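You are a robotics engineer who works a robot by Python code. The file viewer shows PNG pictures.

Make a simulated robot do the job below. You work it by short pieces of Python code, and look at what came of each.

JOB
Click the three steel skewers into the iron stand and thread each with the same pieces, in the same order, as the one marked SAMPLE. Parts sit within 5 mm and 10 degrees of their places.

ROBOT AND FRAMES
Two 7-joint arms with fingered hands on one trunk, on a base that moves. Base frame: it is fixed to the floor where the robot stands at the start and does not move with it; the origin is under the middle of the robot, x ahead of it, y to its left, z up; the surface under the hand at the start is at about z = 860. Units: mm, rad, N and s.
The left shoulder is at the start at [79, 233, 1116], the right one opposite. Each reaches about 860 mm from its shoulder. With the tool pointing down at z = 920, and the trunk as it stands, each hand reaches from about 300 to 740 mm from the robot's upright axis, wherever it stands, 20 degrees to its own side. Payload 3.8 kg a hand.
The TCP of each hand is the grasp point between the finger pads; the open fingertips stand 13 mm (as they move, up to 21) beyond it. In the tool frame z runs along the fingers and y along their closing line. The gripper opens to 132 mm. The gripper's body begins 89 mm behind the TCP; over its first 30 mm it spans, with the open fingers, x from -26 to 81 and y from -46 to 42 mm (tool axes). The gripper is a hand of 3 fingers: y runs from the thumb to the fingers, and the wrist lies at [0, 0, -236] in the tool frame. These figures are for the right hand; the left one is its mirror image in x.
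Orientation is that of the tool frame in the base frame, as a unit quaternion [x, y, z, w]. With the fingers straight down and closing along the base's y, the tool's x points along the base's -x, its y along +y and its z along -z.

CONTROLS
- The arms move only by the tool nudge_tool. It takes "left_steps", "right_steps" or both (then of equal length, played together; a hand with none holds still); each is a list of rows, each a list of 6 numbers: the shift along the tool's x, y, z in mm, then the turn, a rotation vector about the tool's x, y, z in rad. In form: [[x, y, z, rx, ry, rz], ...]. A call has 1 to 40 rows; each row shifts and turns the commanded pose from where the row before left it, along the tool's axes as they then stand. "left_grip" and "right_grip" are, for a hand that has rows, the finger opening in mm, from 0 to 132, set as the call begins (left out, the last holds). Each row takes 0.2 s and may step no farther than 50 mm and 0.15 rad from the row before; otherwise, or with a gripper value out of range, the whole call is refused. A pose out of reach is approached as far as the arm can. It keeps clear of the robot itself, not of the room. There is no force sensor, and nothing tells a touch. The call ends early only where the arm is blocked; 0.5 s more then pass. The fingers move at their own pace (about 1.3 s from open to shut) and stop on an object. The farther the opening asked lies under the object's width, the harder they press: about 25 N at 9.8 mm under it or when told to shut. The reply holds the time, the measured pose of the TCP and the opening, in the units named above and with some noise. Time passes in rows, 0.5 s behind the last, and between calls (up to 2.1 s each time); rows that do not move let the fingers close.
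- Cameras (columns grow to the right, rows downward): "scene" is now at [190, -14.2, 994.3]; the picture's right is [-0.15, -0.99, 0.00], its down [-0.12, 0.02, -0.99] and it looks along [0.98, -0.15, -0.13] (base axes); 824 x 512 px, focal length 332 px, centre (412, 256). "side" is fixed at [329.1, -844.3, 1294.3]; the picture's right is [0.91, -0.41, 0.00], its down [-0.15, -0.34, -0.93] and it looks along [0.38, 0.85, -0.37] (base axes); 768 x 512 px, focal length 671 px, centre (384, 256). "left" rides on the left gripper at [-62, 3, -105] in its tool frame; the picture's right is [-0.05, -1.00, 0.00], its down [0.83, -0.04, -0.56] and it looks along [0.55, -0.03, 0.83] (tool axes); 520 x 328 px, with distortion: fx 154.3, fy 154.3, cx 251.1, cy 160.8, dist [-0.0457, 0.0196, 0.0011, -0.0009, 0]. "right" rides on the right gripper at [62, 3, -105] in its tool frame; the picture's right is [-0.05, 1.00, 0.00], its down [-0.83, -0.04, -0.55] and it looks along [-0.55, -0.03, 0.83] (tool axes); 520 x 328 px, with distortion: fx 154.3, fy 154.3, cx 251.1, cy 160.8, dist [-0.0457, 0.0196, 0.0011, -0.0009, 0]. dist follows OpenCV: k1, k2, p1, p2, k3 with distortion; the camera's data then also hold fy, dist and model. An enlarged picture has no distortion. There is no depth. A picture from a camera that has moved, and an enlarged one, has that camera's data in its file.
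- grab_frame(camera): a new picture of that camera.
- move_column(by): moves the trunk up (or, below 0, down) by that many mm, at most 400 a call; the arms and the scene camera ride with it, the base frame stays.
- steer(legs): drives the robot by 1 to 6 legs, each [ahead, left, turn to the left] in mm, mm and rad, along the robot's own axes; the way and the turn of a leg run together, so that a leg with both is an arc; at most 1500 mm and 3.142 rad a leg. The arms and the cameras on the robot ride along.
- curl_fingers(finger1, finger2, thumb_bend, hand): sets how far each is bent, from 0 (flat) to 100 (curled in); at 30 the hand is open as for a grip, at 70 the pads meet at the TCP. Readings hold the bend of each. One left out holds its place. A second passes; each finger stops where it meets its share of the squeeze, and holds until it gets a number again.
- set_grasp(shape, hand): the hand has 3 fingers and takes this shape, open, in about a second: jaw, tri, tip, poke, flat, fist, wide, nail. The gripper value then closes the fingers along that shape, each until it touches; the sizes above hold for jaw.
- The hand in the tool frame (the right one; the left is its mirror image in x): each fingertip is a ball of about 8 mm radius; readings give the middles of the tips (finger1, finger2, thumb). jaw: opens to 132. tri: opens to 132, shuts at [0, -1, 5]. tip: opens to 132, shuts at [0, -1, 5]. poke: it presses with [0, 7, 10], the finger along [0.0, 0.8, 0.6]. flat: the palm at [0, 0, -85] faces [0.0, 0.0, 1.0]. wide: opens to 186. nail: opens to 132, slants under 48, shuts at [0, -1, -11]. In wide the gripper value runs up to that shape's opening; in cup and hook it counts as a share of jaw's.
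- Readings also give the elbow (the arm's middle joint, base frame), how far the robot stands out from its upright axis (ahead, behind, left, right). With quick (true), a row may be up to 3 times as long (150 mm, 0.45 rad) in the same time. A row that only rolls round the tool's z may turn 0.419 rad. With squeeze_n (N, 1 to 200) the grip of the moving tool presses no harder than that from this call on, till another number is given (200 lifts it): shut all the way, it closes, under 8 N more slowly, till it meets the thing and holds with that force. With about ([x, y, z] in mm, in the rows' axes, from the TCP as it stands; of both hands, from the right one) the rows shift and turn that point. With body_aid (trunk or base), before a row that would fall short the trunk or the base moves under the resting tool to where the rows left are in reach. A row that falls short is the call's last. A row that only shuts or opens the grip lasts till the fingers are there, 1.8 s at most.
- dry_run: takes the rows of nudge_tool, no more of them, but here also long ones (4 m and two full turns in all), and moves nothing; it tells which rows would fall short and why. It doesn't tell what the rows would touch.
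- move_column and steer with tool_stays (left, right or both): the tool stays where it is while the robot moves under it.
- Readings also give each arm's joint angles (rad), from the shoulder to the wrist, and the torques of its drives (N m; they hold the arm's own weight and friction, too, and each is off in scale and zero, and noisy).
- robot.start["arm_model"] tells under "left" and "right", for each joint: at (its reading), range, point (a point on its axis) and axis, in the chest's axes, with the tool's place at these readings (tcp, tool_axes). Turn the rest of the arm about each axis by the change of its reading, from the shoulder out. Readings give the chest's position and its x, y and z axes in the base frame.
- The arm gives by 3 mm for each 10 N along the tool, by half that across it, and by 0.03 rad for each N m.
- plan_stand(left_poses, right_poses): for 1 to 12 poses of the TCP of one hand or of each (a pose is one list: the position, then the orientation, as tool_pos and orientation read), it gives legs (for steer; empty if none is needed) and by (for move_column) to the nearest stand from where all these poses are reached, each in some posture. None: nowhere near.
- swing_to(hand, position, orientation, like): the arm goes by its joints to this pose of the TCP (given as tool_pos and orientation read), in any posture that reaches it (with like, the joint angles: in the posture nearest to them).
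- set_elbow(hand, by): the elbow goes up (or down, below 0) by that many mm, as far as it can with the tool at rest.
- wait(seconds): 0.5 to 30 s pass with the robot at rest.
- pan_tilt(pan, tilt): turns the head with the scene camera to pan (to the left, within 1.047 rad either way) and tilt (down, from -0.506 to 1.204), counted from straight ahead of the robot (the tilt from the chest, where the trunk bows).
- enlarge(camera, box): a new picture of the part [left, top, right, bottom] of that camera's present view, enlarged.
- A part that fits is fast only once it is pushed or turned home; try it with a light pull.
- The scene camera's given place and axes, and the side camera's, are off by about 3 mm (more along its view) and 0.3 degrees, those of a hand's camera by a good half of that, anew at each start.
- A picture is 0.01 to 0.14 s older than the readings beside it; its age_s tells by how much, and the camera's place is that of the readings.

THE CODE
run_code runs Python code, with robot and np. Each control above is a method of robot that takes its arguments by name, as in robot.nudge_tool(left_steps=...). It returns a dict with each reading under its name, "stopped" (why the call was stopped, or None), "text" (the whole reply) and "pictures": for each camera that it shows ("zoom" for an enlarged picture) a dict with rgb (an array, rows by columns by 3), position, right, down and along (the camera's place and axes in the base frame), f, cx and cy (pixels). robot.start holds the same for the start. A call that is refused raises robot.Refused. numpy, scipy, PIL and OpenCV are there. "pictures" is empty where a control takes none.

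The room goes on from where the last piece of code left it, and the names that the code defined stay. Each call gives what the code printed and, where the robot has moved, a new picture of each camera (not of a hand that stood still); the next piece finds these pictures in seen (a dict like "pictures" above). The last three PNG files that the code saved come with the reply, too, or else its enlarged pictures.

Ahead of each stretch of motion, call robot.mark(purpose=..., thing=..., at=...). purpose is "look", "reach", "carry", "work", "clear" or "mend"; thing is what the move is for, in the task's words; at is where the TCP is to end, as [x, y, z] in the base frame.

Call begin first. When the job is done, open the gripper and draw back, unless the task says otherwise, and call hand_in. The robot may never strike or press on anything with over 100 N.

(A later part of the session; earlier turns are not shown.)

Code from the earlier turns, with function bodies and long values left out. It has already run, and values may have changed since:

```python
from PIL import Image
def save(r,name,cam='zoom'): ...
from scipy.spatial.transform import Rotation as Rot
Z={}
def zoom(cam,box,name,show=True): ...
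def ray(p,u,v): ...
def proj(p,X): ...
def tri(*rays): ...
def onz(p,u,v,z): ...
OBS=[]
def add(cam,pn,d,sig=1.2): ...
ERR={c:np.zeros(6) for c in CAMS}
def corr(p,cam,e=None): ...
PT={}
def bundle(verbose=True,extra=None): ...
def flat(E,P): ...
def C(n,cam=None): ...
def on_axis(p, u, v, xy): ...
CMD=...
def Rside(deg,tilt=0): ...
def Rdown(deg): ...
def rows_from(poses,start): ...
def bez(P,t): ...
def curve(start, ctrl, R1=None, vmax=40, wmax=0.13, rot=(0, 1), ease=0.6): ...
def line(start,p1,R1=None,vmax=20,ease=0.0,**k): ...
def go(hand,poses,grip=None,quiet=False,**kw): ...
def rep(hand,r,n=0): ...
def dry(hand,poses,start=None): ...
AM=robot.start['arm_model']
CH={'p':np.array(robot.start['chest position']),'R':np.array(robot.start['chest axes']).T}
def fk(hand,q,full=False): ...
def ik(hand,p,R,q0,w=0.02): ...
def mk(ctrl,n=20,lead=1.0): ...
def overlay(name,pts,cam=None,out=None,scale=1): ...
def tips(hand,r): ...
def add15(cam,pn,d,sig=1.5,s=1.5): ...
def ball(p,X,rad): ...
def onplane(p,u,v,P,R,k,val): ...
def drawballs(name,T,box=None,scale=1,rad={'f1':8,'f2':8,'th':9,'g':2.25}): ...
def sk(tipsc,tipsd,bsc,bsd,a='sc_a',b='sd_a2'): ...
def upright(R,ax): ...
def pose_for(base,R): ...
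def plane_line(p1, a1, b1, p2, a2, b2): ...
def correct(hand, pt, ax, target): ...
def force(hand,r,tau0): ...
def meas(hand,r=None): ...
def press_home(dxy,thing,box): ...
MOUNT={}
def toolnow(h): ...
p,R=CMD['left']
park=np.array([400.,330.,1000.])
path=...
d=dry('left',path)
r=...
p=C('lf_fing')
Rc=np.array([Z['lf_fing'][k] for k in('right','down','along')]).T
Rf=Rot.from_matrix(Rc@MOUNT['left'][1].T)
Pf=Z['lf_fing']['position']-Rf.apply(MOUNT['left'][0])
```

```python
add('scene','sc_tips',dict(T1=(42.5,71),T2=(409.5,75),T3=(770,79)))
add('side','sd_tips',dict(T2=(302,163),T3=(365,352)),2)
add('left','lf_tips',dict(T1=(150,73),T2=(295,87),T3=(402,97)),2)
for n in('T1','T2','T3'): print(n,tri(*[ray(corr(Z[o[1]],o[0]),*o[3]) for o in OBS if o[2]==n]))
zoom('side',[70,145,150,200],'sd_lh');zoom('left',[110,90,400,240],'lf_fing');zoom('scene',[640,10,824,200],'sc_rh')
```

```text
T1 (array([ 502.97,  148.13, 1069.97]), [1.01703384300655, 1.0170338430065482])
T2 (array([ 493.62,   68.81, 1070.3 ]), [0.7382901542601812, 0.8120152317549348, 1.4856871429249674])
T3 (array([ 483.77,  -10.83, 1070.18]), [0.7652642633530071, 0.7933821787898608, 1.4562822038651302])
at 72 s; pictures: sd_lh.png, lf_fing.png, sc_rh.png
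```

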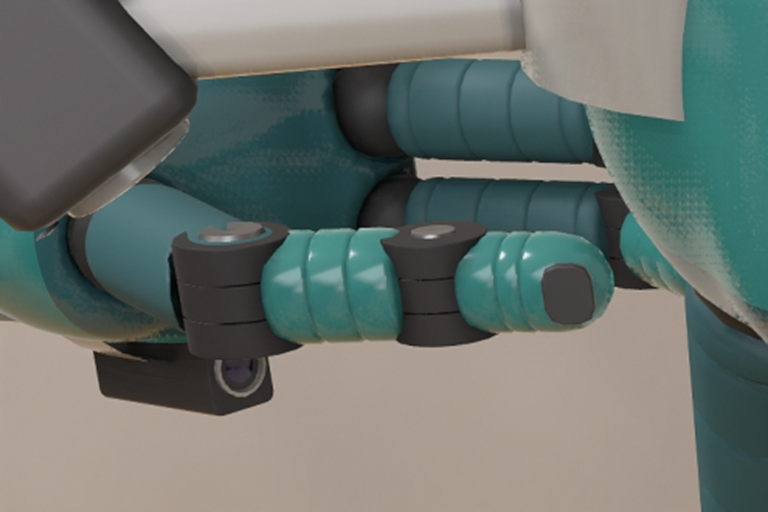

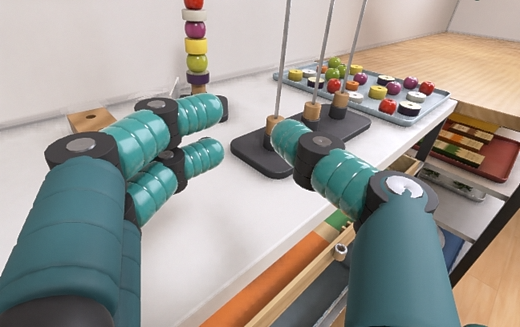

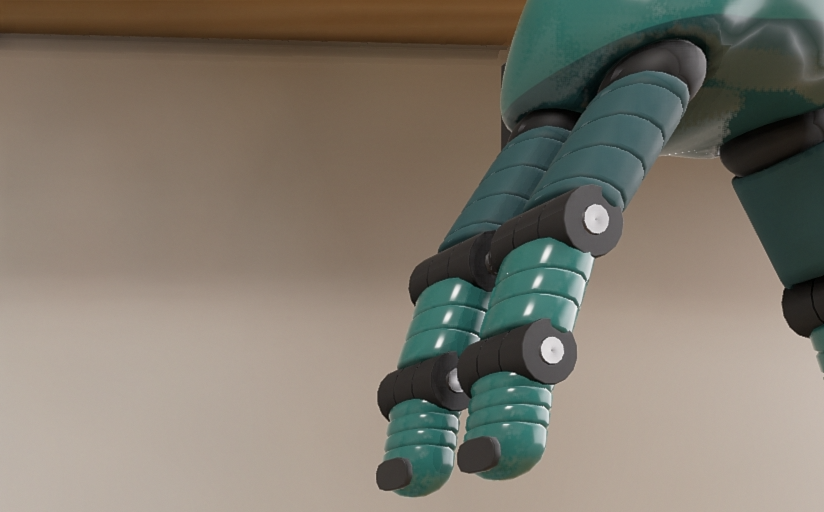

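```python
pm,Rm=toolnow('left');p=C('lf_fing')
for n,a,b in[('tDIP',(322,141),(433,232)),('tPIP',(404,186),(232,232))]:
    X,e=tri(ray(p,*a),ray(C('sd_lh'),*b));print(n,Rm.inv().apply(X-pm),e)
for x in(-21,-23): print(x,[onplane(p,*q,pm,Rm,0,x) for q in[(155,104),(81,144)]])
pr,Rr=toolnow('right')
for x in(21,23): print(x,[onplane(C('sc_rh'),*q,pr,Rr,0,x) for q in[(552,350),(597,218)]])
print('base',onplane(C('sc_rh'),660,75,pr,Rr,0,12),'tip',onplane(C('sc_rh'),508,440,pr,Rr,0,12))
```

```text
tDIP [ -9.79 -27.02 -19.6 ] [0.12284436295301572, 0.122844362953068]
tPIP [-11.26 -45.87 -47.08] [0.6204674809026116, 0.6204674809026514]
-21 [array([-21.  ,  35.19, -18.16]), array([-21.  ,  46.24, -46.81])]
-23 [array([-23.  ,  33.54, -22.73]), array([-23.  ,  44.03, -49.93])]
21 [array([ 21.  ,  71.85, -16.76]), array([ 21.  ,  58.9 , -49.59])]
23 [array([ 23.  ,  74.41, -15.92]), array([ 23.  ,  61.61, -48.39])]
base [ 12.    27.23 -93.56] tip [12.   73.36  2.75]
at 72 s; pictures: 238_zoom.png, 239_zoom.png
```

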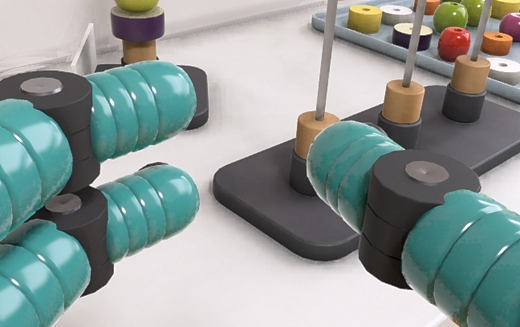

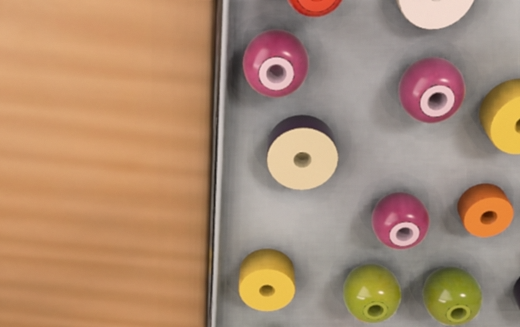

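```python
s=bundle(extra=flat)
DIM={'A':(18.7,16),'G':(17,31),'Y':(17,20),'P':(15.8,26),'W':(18,13),'R':(14.2,28),'O':(14,15)}
print({k:round(np.mean([PT[n][2] for n in PT if n[0]==k and len(n)==2 and n[1] in'123'])-DIM[k][1],1) for k in 'AGYPWR'})
print([ (n,PT[n].round(1).tolist()) for n in('T1','T2','T3','s1','s2','s3')])
p=C('sd_tray');rim=np.array([onz(p,*q,873.5) for q in [(17,185),(21,440),(35,163),(555,91),(577,97),(744,305),(730,328),(50,461)]]);print(rim)
a=np.radians(-7.3);U=np.array([np.cos(a),np.sin(a)]);V=np.array([-np.sin(a),np.cos(a)])
print(rim[:,:2]@U,rim[:,:2]@V)
pr=C('rt_tray');rim2=np.array([onz(pr,*q,873.5) for q in [(125,33),(395,52),(112,50),(104,295),(112,308),(280,311),(408,68),(380,130)]]);print(rim2[:,:2]@U,rim2[:,:2]@V)
```

```text
rms 30.005084602925535
   sd_tray W1 [-3.63 -1.15]
   sc_st s1 [2.22 2.59]
   sc_st s2 [2.08 2.19]
   sc_sk tip1 [ 3.08 -2.08]
   sc_sk samp [ 1.03 -3.97]
   sc_sk b1 [74.63 -2.98]
   sc_sk b2 [104.27 -17.02]
   sd_sk b1 [-1.15 14.8 ]
   sd_sk b2 [-0.88 12.85]
   lf_b b1 [-451.69  -82.1 ]
   lf_b b2 [-307.96  -91.04]
   lf_d tip2 [ 2.01 21.62]
   lf_d tip3 [ 4.32 16.33]
   sc_a tip1 [-40.75  92.53]
   sc_a tip2 [-68.51  88.03]
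   sc_a tip3 [-87.31  84.69]
   sc_a samp [-155.68   86.41]
   sc_a b1 [-0.6   8.37]
   sc_a b2 [-1.6   2.54]
   sc_a s1 [-107.7   -12.76]
   sc_a s2 [-162.78  -11.77]
   sd_a tip2 [ 0.85 -3.07]
   sd_a tip3 [ 1.03 -3.21]
   sd_a b1 [-1.68 18.3 ]
   sd_a b2 [-0.76 15.76]
scene [-0.5   2.22 -4.13] [ 3.53 10.64 -2.36]
side [-1.83  2.05 -6.37] [-4.93  2.09  7.39]
left [-1.31 -0.97 -2.4 ] [-4.42 -0.27 12.85]
right [-0.71 -2.73 -2.69] [ 0.23 -1.73  0.76]
{'A': np.float64(861.8), 'G': np.float64(861.9), 'Y': np.float64(861.8), 'P': np.float64(861.8), 'W': np.float64(861.5), 'R': np.float64(862.0)}
[('T1', [503.9, 147.1, 1069.5]), ('T2', [494.0, 67.6, 1069.5]), ('T3', [483.6, -12.2, 1069.4]), ('s1', [503.3, 146.4, 891.7]), ('s2', [492.9, 66.8, 891.5]), ('s3', [482.6, -12.2, 891.5])]
[[ 375.03 -105.12  873.5 ]
 [ 347.53 -317.08  873.5 ]
 [ 387.6   -84.95  873.5 ]
 [ 691.38 -131.24  873.5 ]
 [ 699.97 -143.95  873.5 ]
 [ 674.26 -365.01  873.5 ]
 [ 658.43 -377.3   873.5 ]
 [ 356.55 -335.14  873.5 ]]
[385.35 385.   395.25 702.45 712.59 715.18 701.04 396.25] [ -56.62 -270.35  -35.02  -42.33  -53.84 -276.37 -290.58 -287.12]
[389.03 386.24 402.19 697.42 722.56 711.17 397.3  451.55] [-273.85  -50.48 -283.74 -281.72 -270.03  -38.8   -33.07  -29.71]
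at 72 s; pictures: none, as the robot has not moved
```

```python
OBS[:]=[o for o in OBS if o[1] not in('sc_a','lf_b')]
ERR.update(scene=np.array([1.36,.62,-2.43,.00429,.0001,-.00266]),side=np.array([.31,1.61,1.01,-.00177,-.00227,.00402]),left=np.array([.69,1.96,-1.87,-.00062,-.00015,.00026]),right=np.array([1.76,-.96,-1.19,-.00199,.00209,-.00239]))
PT.clear()
s=bundle(extra=flat)
print({k:round(float(np.mean([PT[k+i][2] for i in '123']))-DIM[k][1],1) for k in 'AGYPWR'})
for n in sorted(PT): print(n,PT[n].round(1).tolist(),end='; ')
p=C('sd_tray');rim=np.array([onz(p,*q,873.5) for q in [(17,185),(21,440),(35,163),(555,91),(577,97),(744,305),(730,328),(50,461)]])
print();print(rim[:,:2]@U,rim[:,:2]@V)
pr=C('rt_tray');rim2=np.array([onz(pr,*q,873.5) for q in [(125,33),(395,52),(112,50),(104,295),(112,308),(280,311),(408,68),(380,130)]]);print(rim2[:,:2]@U,rim2[:,:2]@V)
```

```text
rms 0.607393644578557
   sd_tray W1 [-4.35 -0.78]
   sc_sk samp [-0.9  -2.63]
   sd_a samp [1.11 2.47]
scene [ 1.55  1.26 -0.89] [ 5.85  0.66 -2.35]
side [-0.05  2.31  2.46] [-1.1  -1.22  2.57]
left [ 1.01  1.84 -0.49] [3.95 0.36 1.94]
right [ 1.84 -0.56 -0.31] [-2.51  1.81 -2.13]
{'A': 864.0, 'G': 864.2, 'Y': 864.2, 'P': 863.9, 'W': 864.0, 'R': 864.1}
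A1 [399.5, -149.4, 880.1]; A2 [599.1, -147.7, 880.0]; A3 [489.3, -300.0, 880.0]; G1 [590.1, -210.7, 895.3]; G2 [585.9, -259.9, 895.2]; G3 [637.6, -323.0, 895.2]; O1 [532.2, -196.3, 879.2]; O2 [644.8, -267.2, 879.1]; P1 [455.0, -235.8, 889.9]; P2 [533.4, -245.8, 889.9]; P3 [436.9, -312.1, 889.9]; R1 [428.6, -106.2, 892.1]; R2 [551.9, -141.3, 892.2]; R3 [399.3, -293.1, 891.9]; T1 [503.2, 146.9, 1070.4]; T2 [494.0, 67.7, 1070.6]; T3 [484.1, -11.7, 1070.5]; W1 [501.2, -128.4, 876.8]; W2 [406.2, -237.1, 876.9]; W3 [649.6, -203.9, 877.1]; Y1 [472.8, -189.3, 884.1]; Y2 [575.9, -323.5, 884.1]; Y3 [658.7, -156.3, 884.3]; b1 [623.7, 301.2, 908.0]; b2 [673.1, 293.5, 907.8]; s1 [503.5, 146.9, 894.2]; s2 [493.7, 67.4, 894.1]; s3 [483.7, -11.7, 894.1]; samp [680.7, 124.7, 1072.5]; tip1 [623.4, 300.5, 1063.9]; tip2 [673.6, 294.0, 1064.0]; tip3 [722.7, 286.3, 1064.0]; 
[387.74 388.49 397.49 704.39 714.58 717.85 703.74 399.76] [ -51.43 -265.05  -29.69  -33.17  -44.6  -267.72 -282.09 -281.68]
[392.67 388.94 405.85 701.27 726.48 714.45 399.92 454.14] [-270.48  -47.4  -280.29 -277.   -265.2   -33.62  -29.92  -26.2 ]
at 72 s; pictures: none, as the robot has not moved
```

```python
import itertools
PIECES=[k+i for k in 'AGYPWR' for i in '123']+['O1','O2']
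FLOOR=863.0   # tray floor in the arm's frame
GH={'A':10.0,'G':15.0,'Y':11.5,'P':13.0,'W':9.8,'R':14.0}  # height of ball centres over the floor
def contact(k):
    r=DIM[k][0];yf=np.sqrt((r+8)**2-144);yt=r+9;return yf+yt-17,(yt-yf-1)/2
OPEN={k:round(contact(k)[0]+11) for k in GH};print(OPEN,{k:np.round(contact(k),1) for k in GH})
def spheres(w):
    t=w/2+8;f=(w-22)/110
    ch=[(12,[(t,5,8),(35+38*f,-15,9.5),(46+14*f,-47,10.5),(27,-93,10)]),(-12,[(t,5,8),(35+38*f,-15,9.5),(46+14*f,-47,10.5),(27,-93,10)]),(0,[(-t-1,4,9),(-28-44*f,-18,10.5),(-46-14*f,-47,12),(-27,-93,11)])]
    S=[]
    for x,c in ch:
        c=np.array(c,float)
        for i in range(3):
            for s in np.linspace(0,1,5): q=c[i]*(1-s)+c[i+1]*s;S.append([x,q[0],q[1],q[2]])
    return np.array(S)
def clear(n,yaw,rest):
    k=n[0];R=Rdown(yaw);S=spheres(OPEN[k]);off=np.array([0,contact(k)[1],5.0])
    tcp=np.r_[PT[n][:2],FLOOR+GH[k]]-R.apply(off);X=tcp+R.apply(S[:,:3]);best=99
    for m in rest:
        if m==n: continue
        rr,h=DIM[m[0]];d=np.linalg.norm(X[:,:2]-PT[m][:2],axis=1)
        cr={'G':11,'P':10,'R':6}.get(m[0],0)  # rounded shoulder
        dd=np.hypot(np.maximum(d-(rr-cr),0),np.maximum(X[:,2]-(FLOOR+h-cr),0))-cr-S[:,3];best=min(best,dd.min())
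    u=X[:,:2]@U;v=X[:,:2]@V
    for dist in (np.abs(u-391)-2,np.abs(u-715)-2,np.abs(v+31)-2,np.abs(v+280)-2):
        best=min(best,(np.hypot(np.maximum(dist,0),np.maximum(X[:,2]-873,0))-S[:,3]).min())
    return best
YAWS=np.arange(-60,121,5)
rest=list(PIECES);PLAN=[]
for k in 'AGYPWR':
    bestp=None
    for perm in itertools.permutations('123'):
        rs=list(rest);seq=[]
        for i in perm:
            c=np.array([clear(k+i,y,rs) for y in YAWS]);sc=np.minimum(c,9)-0.03*np.abs(YAWS-10);j=sc.argmax()
            seq.append((k+i,int(YAWS[j]),round(float(c[j]),1),sc[j]));rs.remove(k+i)
        v=min(q[3] for q in seq)*10+sum(q[3] for q in seq)
        if bestp is None or v>bestp[0]: bestp=(v,seq,rs)
    rest=bestp[2];PLAN+=[q[:3] for q in bestp[1]]
print(PLAN)
```

```text
{'A': 46, 'G': 42, 'Y': 42, 'P': 39, 'W': 44, 'R': 36} {'A': array([34.6,  1.4]), 'G': array([30.9,  1.5]), 'Y': array([30.9,  1.5]), 'P': array([28.4,  1.6]), 'W': array([33.1,  1.5]), 'R': array([24.9,  1.8])}
[('A2', -60, 1.1), ('A3', 35, 8.6), ('A1', 5, -3.8), ('G1', 40, 7.4), ('G2', 15, 10.2), ('G3', 40, 8.4), ('Y1', 25, 10.7), ('Y2', 60, 9.3), ('Y3', 50, 4.5), ('P1', 10, 14.8), ('P2', 65, 10.6), ('P3', -60, -2.0), ('W1', 110, 6.5), ('W2', -45, 11.0), ('W3', 15, 9.8), ('R1', 95, 3.8), ('R2', 60, 9.1), ('R3', -55, 10.3)]
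at 72 s; pictures: none, as the robot has not moved
```

```python
from functools import lru_cache
YAWS=np.arange(-60,121,5)
CL={n:{m:np.array([clear(n,y,[m]) for y in YAWS]) for m in PIECES if m==n or np.linalg.norm(PT[m][:2]-PT[n][:2])<100} for n in PIECES[:18]}
def best(n,rest):
    c=np.min([v for m,v in CL[n].items() if m in rest or m==n],axis=0);sc=np.minimum(c,9)-0.025*np.abs(YAWS-30)-np.maximum(0,5-c)*3;j=sc.argmax();return sc[j],int(YAWS[j]),round(float(c[j]),1)
order='AGYPWR'*3
@lru_cache(None)
def solve(rest):
    i=20-len(rest)
    if i==18: return 0,()
    out=None
    for n in rest:
        if n[0]!=order[i]: continue
        s,y,c=best(n,rest);v,seq=solve(rest-{n})
        if out is None or v+s>out[0]: out=(v+s,((n,y,c),)+seq)
    return out
PLAN=solve(frozenset(PIECES))[1]
for i in range(3):print(PLAN[6*i:6*i+6])
```

```text
(('A2', -60, 1.1), ('G1', 40, 7.4), ('Y1', 30, 13.6), ('P1', 20, 9.8), ('W1', 110, 6.5), ('R3', 120, 5.9))
(('A3', 40, 10.6), ('G3', 40, 8.4), ('Y3', 50, 4.5), ('P3', 70, 8.8), ('W3', 30, 13.7), ('R1', 95, 2.2))
(('A1', -15, 6.3), ('G2', 15, 10.2), ('Y2', 60, 9.3), ('P2', 65, 10.6), ('W2', 15, 9.2), ('R2', 60, 9.1))
at 72 s; pictures: none, as the robot has not moved
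```

```python
GH['R']=16.5;OPEN={k:round(contact(k)[0]+10) for k in GH}
YAWS=np.arange(-60,126,2.5)
CL={n:{m:np.array([clear(n,y,[m]) for y in YAWS]) for m in PIECES if m==n or np.linalg.norm(PT[m][:2]-PT[n][:2])<100} for n in PIECES[:18]}
def best(n,rest):
    c=np.min([v for m,v in CL[n].items() if m in rest or m==n],axis=0);sc=np.minimum(c,9)-0.025*np.abs(YAWS-30)-np.maximum(0,5-c)**2*2;j=sc.argmax();return sc[j],float(YAWS[j]),round(float(c[j]),1)
solve.cache_clear();PLAN=solve(frozenset(PIECES))[1]
for i in range(3):print(PLAN[6*i:6*i+6])
for n,rest in(('A2',PIECES),('R1',PIECES),('A1',PIECES)):
    print(n,[(int(y),round(float(clear(n,y,rest)),1)) for y in range(-90,270,15)])
```

```text
(('A3', 35.0, 9.0), ('G3', 40.0, 8.7), ('Y1', 30.0, 13.6), ('P1', 20.0, 9.7), ('W1', 110.0, 6.6), ('R3', 117.5, 7.4))
(('A2', -60.0, 1.4), ('G1', 40.0, 7.7), ('Y2', 60.0, 9.5), ('P3', 70.0, 8.9), ('W2', 15.0, 9.4), ('R1', 92.5, 4.0))
(('A1', -17.5, 7.5), ('G2', 17.5, 9.9), ('Y3', 50.0, 4.9), ('P2', 62.5, 9.4), ('W3', 30.0, 14.0), ('R2', 57.5, 9.3))
A2 [(-90, -10.9), (-75, -3.8), (-60, 1.4), (-45, -1.6), (-30, -2.5), (-15, -2.0), (0, -2.0), (15, -2.5), (30, -1.6), (45, -6.0), (60, -12.3), (75, -11.2), (90, -11.4), (105, -12.2), (120, -5.7), (135, 2.4), (150, -2.4), (165, -4.1), (180, -4.2), (195, -2.1), (210, 2.2), (225, 1.1), (240, -4.1), (255, -11.0)]
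R1 [(-90, -0.8), (-75, -1.5), (-60, -1.2), (-45, -2.6), (-30, -3.6), (-15, -1.5), (0, -1.5), (15, -1.5), (30, -0.2), (45, -1.2), (60, -1.5), (75, -0.9), (90, 3.1), (105, 0.1), (120, -1.8), (135, -1.5), (150, -0.4), (165, -1.7), (180, -1.2), (195, -0.4), (210, -1.5), (225, -1.5), (240, 1.3), (255, 3.3)]
A1 [(-90, -2.5), (-75, -4.7), (-60, -8.9), (-45, -9.6), (-30, -6.9), (-15, -10.4), (0, -5.1), (15, -7.9), (30, -7.1), (45, -3.9), (60, -7.9), (75, -7.1), (90, -6.9), (105, -8.0), (120, -3.9), (135, -7.0), (150, -8.0), (165, -2.4), (180, 6.1), (195, 0.8), (210, -6.5), (225, -8.0), (240, -4.8), (255, -2.6)]
at 72 s; pictures: none, as the robot has not moved
```

```python
def clear2(n,yaw,rest,w,dx,dy,detail=False):
    k=n[0];R=Rdown(yaw);S=spheres(w);off=np.array([dx,contact(k)[1]+dy,5.0])
    tcp=np.r_[PT[n][:2],FLOOR+GH[k]]-R.apply(off);X=tcp+R.apply(S[:,:3]);o={}
    for m in rest:
        if np.linalg.norm(PT[m][:2]-PT[n][:2])>100: continue
        rr,h=DIM[m[0]];d=np.linalg.norm(X[:,:2]-PT[m][:2],axis=1);cr={'G':11,'P':10,'R':6}.get(m[0],0)
        o[m]=(np.hypot(np.maximum(d-(rr-cr),0),np.maximum(X[:,2]-(FLOOR+h-cr),0))-cr-S[:,3]).min()
    u=X[:,:2]@U;v=X[:,:2]@V
    o['rim']=min((np.hypot(np.maximum(d,0),np.maximum(X[:,2]-872.5,0))-S[:,3]).min() for d in(np.abs(u-391)-2,np.abs(u-715)-2,np.abs(v+31)-2,np.abs(v+280)-2))
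    return {k:round(float(v),1) for k,v in o.items() if v<10} if detail else min(o.values())
for n,rest in(('A2',['A2','R2','W3']),('A2',['A2','R2','W3','Y3']),('P3',['P3','R3','W2']),('P3',['P3','R3']),('A1',['A1','R1'])):
    res=[]
    for y in range(-75,215,5):
        c,w,dx,dy=max((clear2(n,y,rest,w,dx,dy),w,dx,dy) for w in(OPEN[n[0]]-3,OPEN[n[0]]) for dx in(-2,0,2) for dy in(-1.5,0,1.5))
        res.append((round(float(c),1),y,w,dx,dy))
    res.sort(reverse=True);print(n,rest,res[:6],clear2(n,res[0][1],rest,*res[0][2:],detail=True))
for y in(-60,120,185):
    print(y,dry('right',[(np.array([420,-160,960]),Rdown(y/2)),(np.array([400,-150,878]),Rdown(y))])['text'][:200])
```

```text
A2 ['A2', 'R2', 'W3'] [(4.0, -65, 45, 2, 0), (3.8, 210, 45, 2, -1.5), (3.8, 135, 45, -2, -1.5), (3.1, 140, 45, -2, -1.5), (3.0, 205, 45, 2, -1.5), (3.0, -60, 45, 2, 0)] {'A2': 4.0, 'R2': 4.1, 'rim': 4.6}
A2 ['A2', 'R2', 'W3', 'Y3'] [(3.8, 210, 45, 2, -1.5), (3.8, 135, 45, -2, -1.5), (3.1, 140, 45, -2, -1.5), (3.0, 205, 45, 2, -1.5), (2.7, 130, 45, -2, -1.5), (2.5, -55, 45, 2, 1.5)] {'A2': 3.8, 'rim': 4.7}
P3 ['P3', 'R3', 'W2'] [(4.3, -75, 38, 0, 0), (3.5, -70, 38, -2, 0), (2.6, -65, 38, -2, -1.5), (1.5, -60, 35, -2, -1.5), (-0.2, -55, 35, -2, -1.5), (-1.7, -50, 35, -2, -1.5)] {'P3': 4.3, 'R3': 4.3, 'rim': 4.5}
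P3 ['P3', 'R3'] [(4.3, -75, 38, 0, 0), (3.5, -70, 38, -2, 0), (2.6, -65, 38, -2, -1.5), (1.5, -60, 35, -2, -1.5), (-0.2, -55, 35, -2, -1.5), (-1.7, -50, 35, -2, -1.5)] {'P3': 4.3, 'R3': 4.3, 'rim': 4.5}
A1 ['A1', 'R1'] [(4.8, 185, 45, 0, 0), (4.8, 180, 45, 0, 0), (4.0, 190, 45, -2, 0), (3.5, 175, 45, 0, -1.5), (3.3, 195, 45, -2, -1.5), (1.4, 200, 42, -2, -1.5)] {'A1': 4.8, 'R1': 9.1, 'rim': 6.3}
-60 right hand would fall short: row 2 (row 2: joint 2 at its end (1 is at the shoulder); short by 21.0 mm and 0.122 rad; another posture of the arm reaches the last pose; with body_aid the robot looks fo
120 right hand would fall short: row 2 (row 2: joint 2 at its end (1 is at the shoulder); short by 29.0 mm and 0.349 rad; another posture of the arm reaches the last pose; with body_aid the robot looks fo
185 right hand would fall short: row 2 (row 2: joint 1, 2, 7 at its end (1 is at the shoulder); short by 26.0 mm and 0.489 rad; another posture of the arm reaches the last pose; with body_aid the robot lo
at 72 s; pictures: scene, side
```

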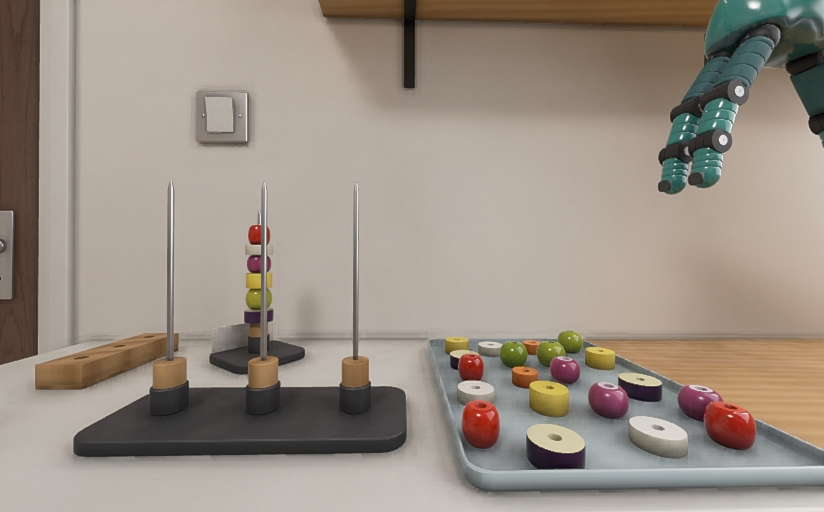

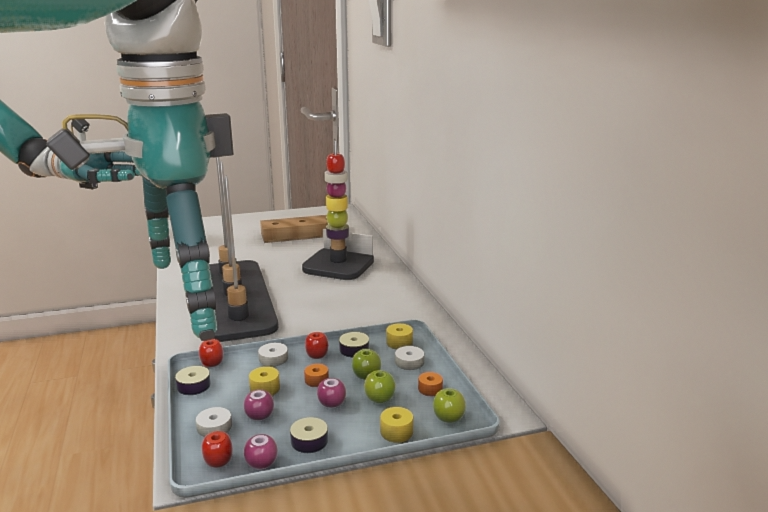

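```python
CH['p']=np.array(r['chest position']);CH['R']=np.array(r['chest axes']).T
rg=np.array(AM['right']['range']);rng=np.random.default_rng(1)
for nm,(p,R) in dict(now=(np.array([388,-318,1066.]),Rdown(0)),A1=(np.array([400,-150,878.]),Rdown(0)),G3=(np.array([637,-323,883.]),Rdown(40)),T3=(np.array([484,-12,1105.]),Rdown(25)),T1=(np.array([503,147,1105.]),Rdown(25)),T1low=(np.array([503,147,993.]),Rdown(25))).items():
    sol=[]
    for i in range(40):
        q,e=ik('right',p,R,rng.uniform(rg[:,0],rg[:,1]))
        if e<2e-3 and q[5]<0: sol.append(q)
    print(nm);last=None
    for q in sorted(sol,key=lambda q:q[0]):
        if last is None or np.abs(q-last).max()>0.25: print('  ',q,fk('right',q,True)[2][3].round());last=q
```

```text
now
   [-0.4   2.12  1.25  1.91  2.1  -1.72 -0.78] [ 164. -507. 1242.]
   [-0.02  2.17  0.82  1.92  2.18 -1.64 -0.84] [ 152. -498. 1265.]
   [ 1.58  1.6  -0.52  2.03  2.   -2.   -0.6 ] [ 216. -523. 1168.]
   [ 2.83  1.73 -2.    2.05  2.07 -1.69 -0.76] [ 167. -513. 1253.]
   [ 2.96 -0.05  2.16  2.05 -2.27 -1.39 -2.71] [ 244.  -58. 1338.]
A1
   [ 1.32  0.91 -0.64  2.19  1.43 -2.   -0.16] [ 327. -415.  995.]
   [ 2.31  1.18 -1.89  2.21  1.76 -1.13 -0.19] [ 321. -411. 1236.]
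G3
   [ 1.52  0.89 -0.56  1.05  1.1  -1.88 -1.94] [ 356. -392. 1043.]
   [ 1.64  1.   -0.92  1.06  1.39 -1.71 -1.88] [ 353. -408. 1082.]
   [ 1.69  0.14  1.02  1.06 -0.82 -2.   -2.82] [ 388. -196. 1015.]
   [ 1.92  1.09 -1.53  1.07  1.79 -1.46 -1.88] [ 351. -407. 1146.]
   [ 2.25  1.   -2.24  1.06  2.3  -1.19 -2.02] [ 356. -370. 1211.]
   [ 2.36  0.3   2.56  1.05 -2.26 -1.21 -2.84] [ 386. -187. 1208.]
T3
   [ 2.2   0.66 -0.98  1.39  1.79 -2.   -0.7 ] [ 386. -264. 1212.]
   [ 2.48  0.76 -1.47  1.4   2.1  -1.7  -0.82] [ 351. -274. 1288.]
T1
   [ 2.39  0.08 -0.87  0.56  1.45 -2.   -0.97] [ 340.  -73. 1221.]
   [ 2.47  0.13 -1.2   0.56  1.79 -1.89 -0.97] [ 335.  -79. 1241.]
   [ 2.55  0.15 -1.49  0.56  2.08 -1.81 -1.01] [ 327.  -80. 1258.]
   [ 2.73  0.1  -2.15  0.56  2.74 -1.67 -1.16] [ 299.  -65. 1285.]
T1low
   [ 2.04  0.07 -0.72  0.92  1.17 -2.   -0.83] [ 373.  -98. 1117.]
   [ 2.33  0.23 -1.43  0.93  1.91 -1.62 -0.81] [ 368. -119. 1206.]
   [ 2.58  0.2  -1.96  0.93  2.45 -1.38 -0.97] [ 335.  -98. 1262.]
at 72 s; pictures: none, as the robot has not moved
```

```python
q0=np.array(r['right_joint angles']);hv=np.r_[PT['A3'][:2],945];Rh=Rdown(35)
test=[(np.r_[PT['A3'][:2],878],Rh),(hv,Rh),(np.array([484,-12,1105.]),Rdown(25)),(np.array([484,-12,993.]),Rdown(25)),(np.array([484,-12,1095.]),Rdown(25)),(np.array([637,-323,883.]),Rdown(40)),(np.array([503,147,1100.]),Rdown(25)),(np.array([400,-150,878.]),Rdown(-17))]
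print('plain',dry('right',curve(CMD['right'],[hv+[0,0,50],hv],Rh)+test)['text'][:330])
for seed in([2.2,1.3,-1.75,1.8,1.8,-1.3,-1.4],[1.8,1.35,-1.2,1.8,1.7,-1.6,-1.4]):
    q1,e=ik('right',hv,Rh,np.array(seed));print(q1,e)
    poses=[]
    for s in np.linspace(0,1,17)[1:]:
        p,R,J,A=fk('right',q0+(q1-q0)*s,True);poses.append((p,Rot.from_matrix(R)))
        if round(s*16)%2==0: print('  ',p.round(),R[:,2],'elbow',J[3].round())
    print(dry('right',poses+test)['text'][:330])
```

```text
plain right hand would fall short: row 9, 10, 11, 12, 13, 14 (row 9: joint 2 at its end (1 is at the shoulder); short by 213.0 mm and 0.122 rad; another posture of the arm reaches the last pose; with body_aid the robot looks for a place from which the rows are in reach)
right fingertips at the last pose, as now bent (base frame): [[41
[ 2.23  1.49 -1.75  1.85  1.88 -1.41 -1.42] 1.1815838857519348e-07
   [ 396. -356. 1057.] [ 0.05  0.06 -1.  ] elbow [ 122. -509. 1264.]
   [ 405. -379. 1039.] [ 0.07  0.12 -0.99] elbow [ 115. -527. 1236.]
   [ 417. -384. 1015.] [ 0.08  0.19 -0.98] elbow [ 123. -539. 1208.]
   [ 432. -373.  989.] [ 0.06  0.23 -0.97] elbow [ 144. -543. 1186.]
   [ 448. -350.  966.] [ 0.03  0.24 -0.97] elbow [ 173. -538. 1174.]
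   [ 463. -325.  950.] [-0.    0.21 -0.98] elbow [ 205. -526. 1175.]
   [ 476. -306.  942.] [-0.02  0.13 -0.99] elbow [ 235. -507. 1191.]
   [ 489. -300.  945.] [ 0. -0. -1.] elbow [ 256. -483. 1220.]
every row is in reach
right fingertips at the last pose, as now bent (base frame): [[410.0, -75.0, 873.0], [433.0, -82.0, 873.0], [378.0, -221.0, 874.0]]
[ 1.79  1.47 -1.18  1.85  1.76 -1.61 -1.37] 1.2825104727154308e-07
   [ 395. -355. 1059.] [ 0.04  0.04 -1.  ] elbow [ 125. -509. 1263.]
   [ 402. -380. 1045.] [ 0.07  0.08 -0.99] elbow [ 119. -526. 1236.]
   [ 411. -391. 1024.] [ 0.07  0.12 -0.99] elbow [ 125. -538. 1208.]
   [ 424. -388. 1000.] [ 0.06  0.15 -0.99] elbow [ 141. -544. 1182.]
   [ 440. -373.  978.] [ 0.04  0.17 -0.99] elbow [ 167. -543. 1162.]
   [ 457. -350.  960.] [ 0.01  0.15 -0.99] elbow [ 198. -534. 1152.]
   [ 473. -324.  949.] [-0.01  0.09 -1.  ] elbow [ 232. -518. 1152.]
   [ 489. -300.  945.] [ 0. -0. -1.] elbow [ 264. -496. 1164.]
right hand would fall short: row 19, 20, 21, 22, 23, 24 (row 19: joint 2 at its end (1 is at the shoulder); short by 214.0 mm and 0.105 rad; another posture of the arm reaches the last pose; with body_aid the robot looks for a place from which the rows are in reach)
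right fingertips at the last pose, as now bent (base frame): [[
at 72 s; pictures: scene, side
```

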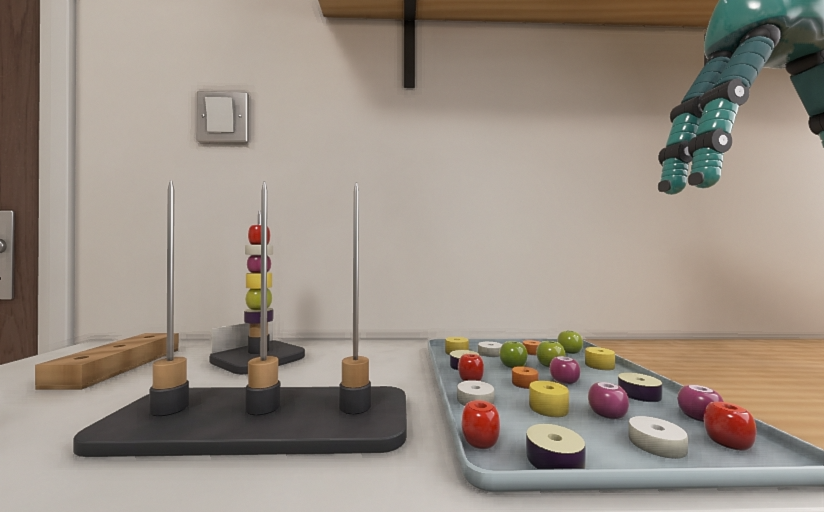

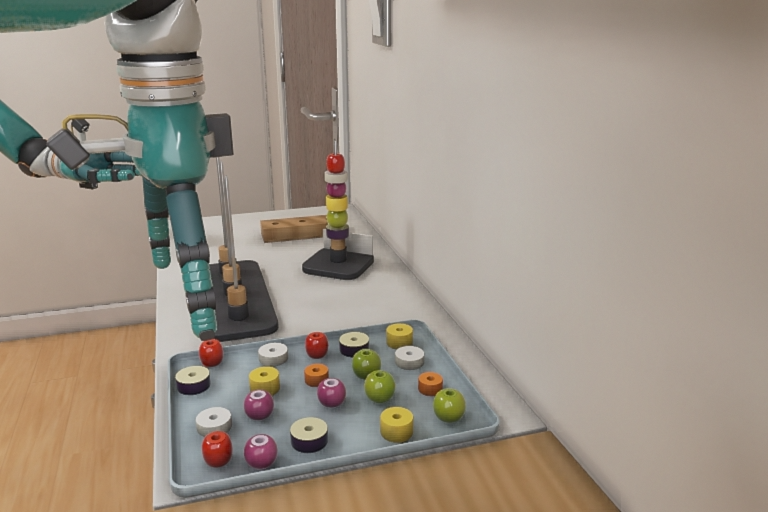

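```python
YAWS=np.arange(-90,111,2.5)
CL={n:{m:np.array([clear(n,y,[m]) for y in YAWS]) for m in PIECES if m==n or np.linalg.norm(PT[m][:2]-PT[n][:2])<100} for n in PIECES[:18]}
def clear(n,yaw,rest): return clear2(n,yaw,[m for m in rest if m!=n],OPEN[n[0]],0,0)
CL={n:{m:np.array([clear(n,y,[m]) for y in YAWS]) for m in PIECES if m==n or np.linalg.norm(PT[m][:2]-PT[n][:2])<100} for n in PIECES[:18]}
solve.cache_clear();PLAN=solve(frozenset(PIECES))[1]
for i in range(3):print(PLAN[6*i:6*i+6])
assert PLAN[0][0]=='A3'
CMD['right']=(CMD['right'][0],CMD['right'][1])
hv=np.r_[PT['A3'][:2],935];Rh=Rdown(PLAN[0][1])
q1,e=ik('right',hv,Rh,np.array([2.23,1.49,-1.75,1.85,1.88,-1.41,-1.42]))
poses=[]
for u in np.arange(1,15)/14:
    s=0.5*u+0.5*u*u*(3-2*u);p,R=fk('right',q0+(q1-q0)*s);poses.append((p,Rot.from_matrix(R)))
poses[-1]=(hv,Rh);poses.append((hv,Rh))
d=dry('right',poses+test);print(d['text'][:300])
if 'every row' in d['text']:
    robot.mark(purpose='reach',thing='aubergine slice',at=[float(hv[0]),float(hv[1]),878.])
    r=go('right',poses,grip=OPEN['A']);print(r['right_joint angles'],r['right_elbow'])
    zoom('right',[150,90,350,230],'rt_a',0);overlay('rt_a',{**{k:PT[k] for k in PIECES},**tips('right',r)},scale=2)
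```

```text
(('A3', 35.0, 9.1), ('G1', 40.0, 7.7), ('Y1', 30.0, 13.6), ('P1', 20.0, 9.7), ('W2', -42.5, 10.3), ('R2', -7.5, 7.0))
(('A2', 110.0, 6.6), ('G2', 17.5, 9.9), ('Y2', 60.0, 9.6), ('P3', -75.0, 4.3), ('W1', 80.0, 9.4), ('R1', 92.5, 4.0))
(('A1', -17.5, 7.5), ('G3', 40.0, 8.8), ('Y3', 50.0, 5.0), ('P2', 62.5, 9.4), ('W3', 30.0, 14.1), ('R3', 32.5, 9.1))
every row is in reach
right fingertips at the last pose, as now bent (base frame): [[410.0, -75.0, 873.0], [433.0, -82.0, 873.0], [378.0, -221.0, 874.0]]
t=75.2 rows=15 stop=None pos [ 491.3 -299.   935.8] err [2.01 1.05 0.8 ] mrad [-3.92 -7.53  0.99] gap 45.4 tips [[12.0, 29.6, 5.2], [-12.2, 30.3, 5.4], [-0.2, -32.4, 3.6]]
[-0.499, 2.471, 0.799, 1.695, 2.143, -1.187, -1.59] [242.2, -435.8, 1265.8]
rt_a A2 [354.1 306.5]; rt_a A3 [259.7  83.7]; rt_a G1 [293.7 288.8]; rt_a G2 [230.9 257.1]; rt_a G3 [100.9 267.9]; rt_a Y1 [451.2 167.7]; rt_a Y2 [142.5 189.9]; rt_a P1 [417.8 102.9]; rt_a P2 [300.2 204.6]; rt_a W1 [476.5 234.2]; rt_a W3 [255.1 312.9]; rt_a R2 [412.2 289.7]; rt_a O1 [364.6 225. ]; rt_a O2 [183.  283.5]; rt_a f1 [343.3 106.7]; rt_a f2 [340.  165.7]; rt_a th [167.5 148.1];
at 75 s; pictures: scene, right, left, side, rt_a.png
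```

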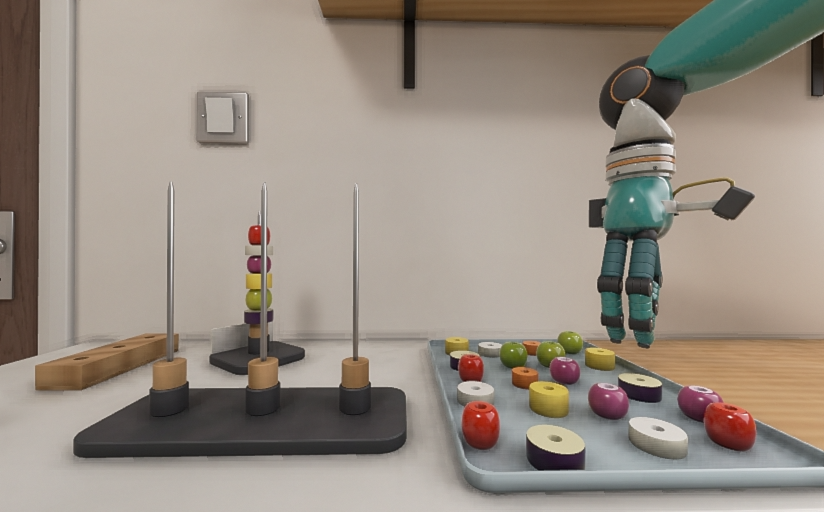

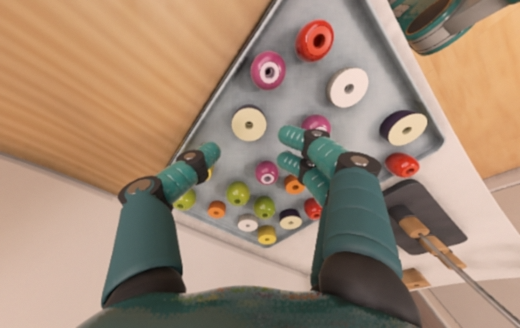

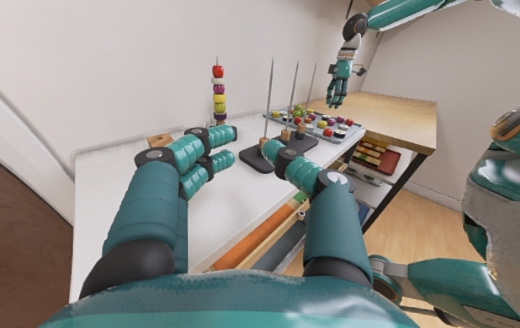

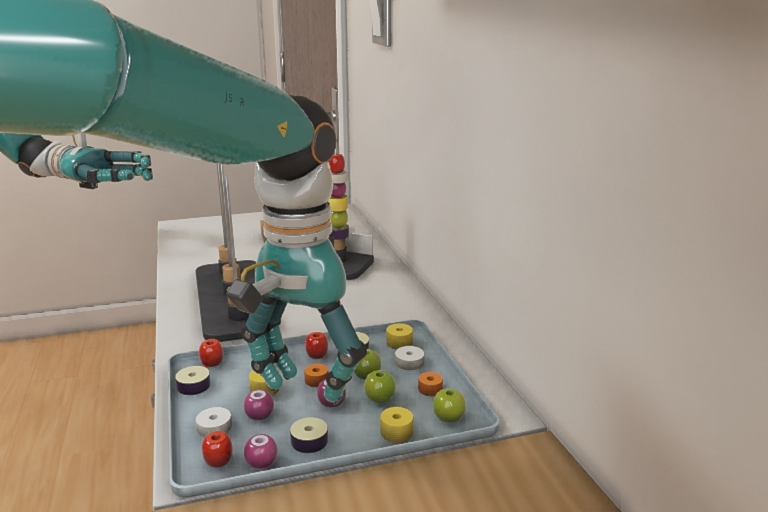

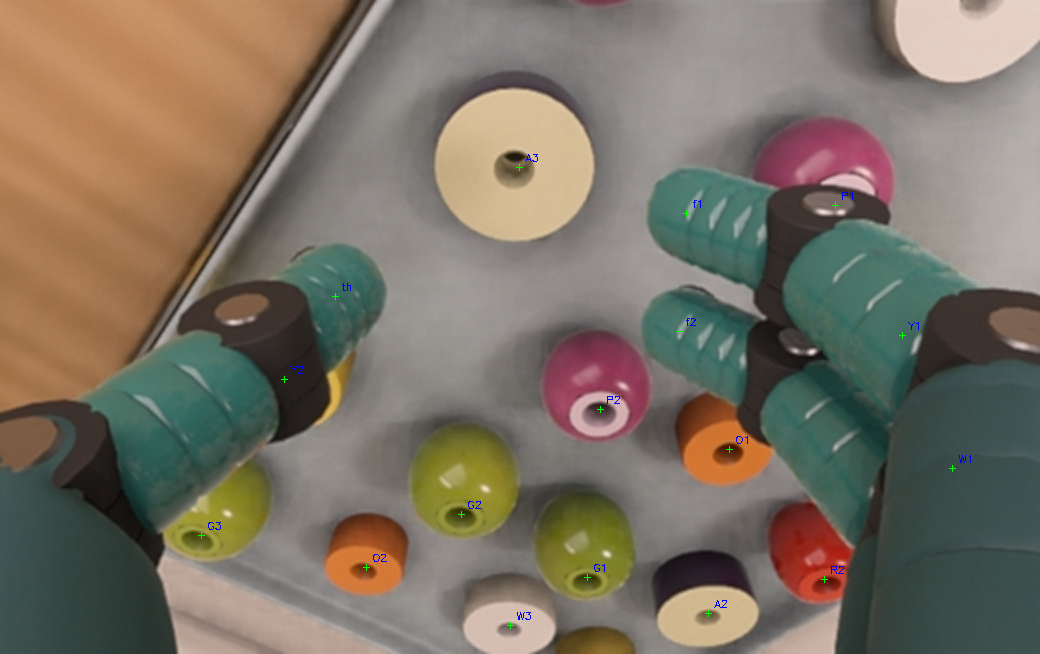

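```python
add15('right','rt_a',dict(A3=(514,168),P2=(599,413),O1=(728,453),G2=(460,517),G1=(586,580),O2=(365,569),W3=(509,628),A2=(707,616),R2=(825,583),G3=(199,539)),1.0,2)
Z['rt_a_keep']=Z['rt_a'];OBS[:]=[(o[0],'rt_a_keep',*o[2:]) if o[1]=='rt_a' else o for o in OBS]
s=bundle(extra=flat);print([(n,PT[n].round(1).tolist()) for n in('A3','G1','R1','T1','T2','T3')])
print(dry('right',test)['text'][:300])
lift=np.r_[PT['A3'][:2],960];H3=np.array([484,-12,1100.])
print(dry('right',[test[0],(lift,Rh)]+curve((lift,Rh),[lift+[0,0,150],H3+[0,-120,20],H3],Rdown(25))+test[3:])['text'][:300])
q0=np.array(r['right_joint angles'])
qa,e=ik('right',lift,Rh,q0)
for tgt,seed in((H3,[2.48,0.76,-1.47,1.4,2.1,-1.7,-0.82]),(np.array([470,-150,1090.]),[2.5,1.2,-1.6,1.7,2.1,-1.7,-1.0])):
    qb,e=ik('right',tgt,Rdown(25),np.array(seed));print(qa,qb,e)
    for s in np.linspace(0,1,11)[1:]:
        p,R,J,A=fk('right',qa+(qb-qa)*s,True);print('  ',p.round(),R[:,2],'elbow',J[3].round())
```

```text
rms 0.5948848384047248
   sd_tray W1 [-4.33 -0.74]
   sc_sk samp [-0.98 -2.65]
   sd_a samp [1.16 2.49]
scene [ 1.28  0.92 -0.44] [ 5.72  0.11 -2.37]
side [-0.17  1.9   3.78] [-1.03 -1.33  2.46]
left [ 0.9   1.58 -0.6 ] [3.71 0.2  1.6 ]
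right [ 2.78 -0.89  0.89] [-3.63  2.05 -1.35]
[('A3', [489.7, -299.6, 880.3]), ('G1', [590.2, -210.1, 895.6]), ('R1', [428.9, -105.8, 892.5]), ('T1', [503.3, 147.1, 1070.7]), ('T2', [494.2, 68.0, 1070.8]), ('T3', [484.2, -11.4, 1070.7])]
right hand would fall short: row 3, 4, 5, 6, 7, 8 (row 3: joint 2 at its end (1 is at the shoulder); short by 212.0 mm and 0.122 rad; another posture of the arm reaches the last pose; with body_aid the robot looks for a place from which the rows are in reach)
right fingertips at the last pose, as no
right hand would fall short: row 8, 9, 10, 11, 12, 13, 14, 15, 16, 17, 18, 19 (row 8: joint 2 at its end (1 is at the shoulder); short by 21.0 mm and 0.0 rad; another posture of the arm reaches the last pose; with body_aid the robot looks for a place from which the rows are in reach)
right fingertip
[-0.45  2.46  0.81  1.67  2.17 -1.26 -1.6 ] [ 2.47  0.77 -1.47  1.41  2.1  -1.69 -0.81] 2.574617759869877e-08
   [ 492. -377. 1013.] [ 0.12  0.03 -0.99] elbow [ 181. -476. 1275.]
   [ 482. -430. 1034.] [ 0.2   0.12 -0.97] elbow [ 141. -512. 1250.]
   [ 478. -448. 1027.] [ 0.24  0.26 -0.94] elbow [ 127. -538. 1206.]
   [ 488. -428. 1007.] [ 0.23  0.41 -0.88] elbow [ 142. -550. 1157.]
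   [ 509. -373.  993.] [ 0.16  0.54 -0.82] elbow [ 183. -543. 1118.]
   [ 529. -293.  994.] [ 0.05  0.61 -0.79] elbow [ 240. -517. 1102.]
   [ 535. -203. 1011.] [-0.08  0.59 -0.81] elbow [ 300. -473. 1114.]
   [ 525. -119. 1037.] [-0.16  0.46 -0.87] elbow [ 346. -414. 1154.]
   [ 505.  -53. 1067.] [-0.14  0.26 -0.96] elbow [ 365. -346. 1215.]
   [ 484.  -12. 1100.] [ 0. -0. -1.] elbow [ 352. -275. 1285.]
[-0.45  2.46  0.81  1.67  2.17 -1.26 -1.6 ] [ 2.5   1.17 -1.59  1.71  2.12 -1.66 -0.95] 6.682962415094107e-08
   [ 487. -366. 1009.] [ 0.09 -0.   -1.  ] elbow [ 186. -467. 1283.]
   [ 473. -412. 1033.] [ 0.15  0.05 -0.99] elbow [ 146. -497. 1270.]
   [ 463. -433. 1034.] [ 0.19  0.15 -0.97] elbow [ 125. -522. 1241.]
   [ 462. -425. 1023.] [ 0.19  0.27 -0.94] elbow [ 126. -539. 1204.]
   [ 471. -390. 1011.] [ 0.15  0.38 -0.91] elbow [ 149. -545. 1172.]
   [ 483. -337. 1008.] [ 0.08  0.45 -0.89] elbow [ 188. -537. 1153.]
   [ 489. -276. 1016.] [-0.01  0.44 -0.9 ] elbow [ 234. -516. 1156.]
   [ 488. -218. 1034.] [-0.07  0.36 -0.93] elbow [ 275. -483. 1181.]
   [ 480. -174. 1058.] [-0.07  0.21 -0.98] elbow [ 301. -441. 1227.]
   [ 470. -150. 1090.] [ 0. -0. -1.] elbow [ 303. -395. 1286.]
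at 75 s; pictures: scene, side
```

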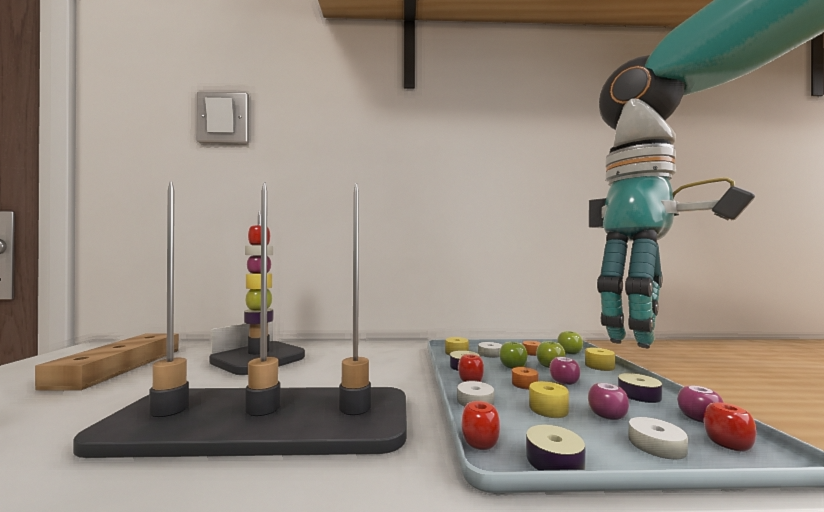

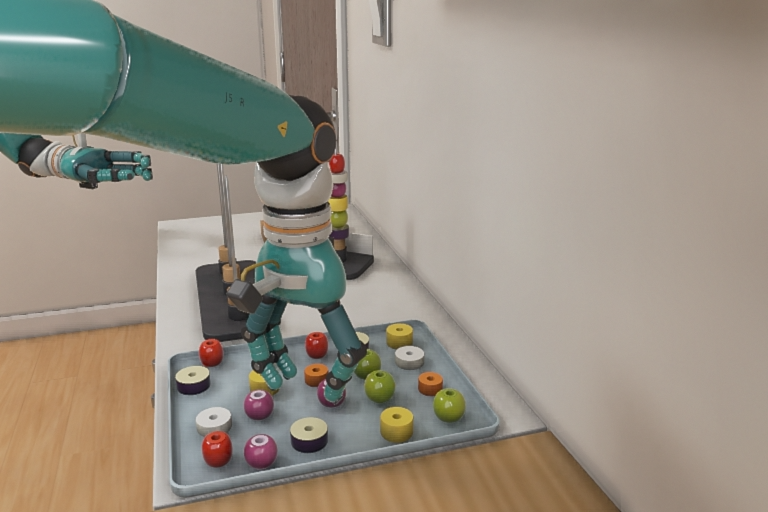

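```python
def grasp_pose(n,yaw,dx=0,dy=0):
    k=n[0];R=Rdown(yaw);return np.r_[PT[n][:2],FLOOR+GH[k]]-R.apply([dx,contact(k)[1]+dy,5.0]),R
gp,R=grasp_pose('A3',35);gp[2]-=0.7
r=go('right',curve(CMD['right'],[gp+[0,0,35],gp],R,vmax=20,ease=0.8))
zoom('right',[170,100,330,200],'rt_a',0)
r=go('right',[(gp,R)],grip=0,squeeze_n=9);print(r['right_bend'])
zoom('right',[170,100,330,200],'rt_b',0)
Image.fromarray(np.hstack([Z['rt_a']['rgb'],Z['rt_b']['rgb']])).save('cmp.png')
zoom('scene',[590,330,700,415],'sc_b')
```

```text
t=76.4 rows=4 stop=None pos [ 491.3 -298.7  878.3] err [0.82 2.02 1.  ] mrad [ 1.8  -5.72  2.9 ] gap 45.4 tips [[12.0, 29.6, 5.2], [-12.2, 30.3, 5.4], [-0.2, -32.4, 3.6]]
t=77.5 rows=1 stop=None pos [ 491.6 -298.4  878.4] err [1.12 2.32 1.1 ] mrad [ 1.8  -5.72  2.9 ] gap 30.9 tips [[13.1, 25.9, 4.9], [-11.8, 22.4, 5.8], [-0.3, -24.3, 3.6]]
[59.0, 61.0, 61.0]
at 78 s; pictures: scene, right, left, side, cmp.png, sc_b.png
```

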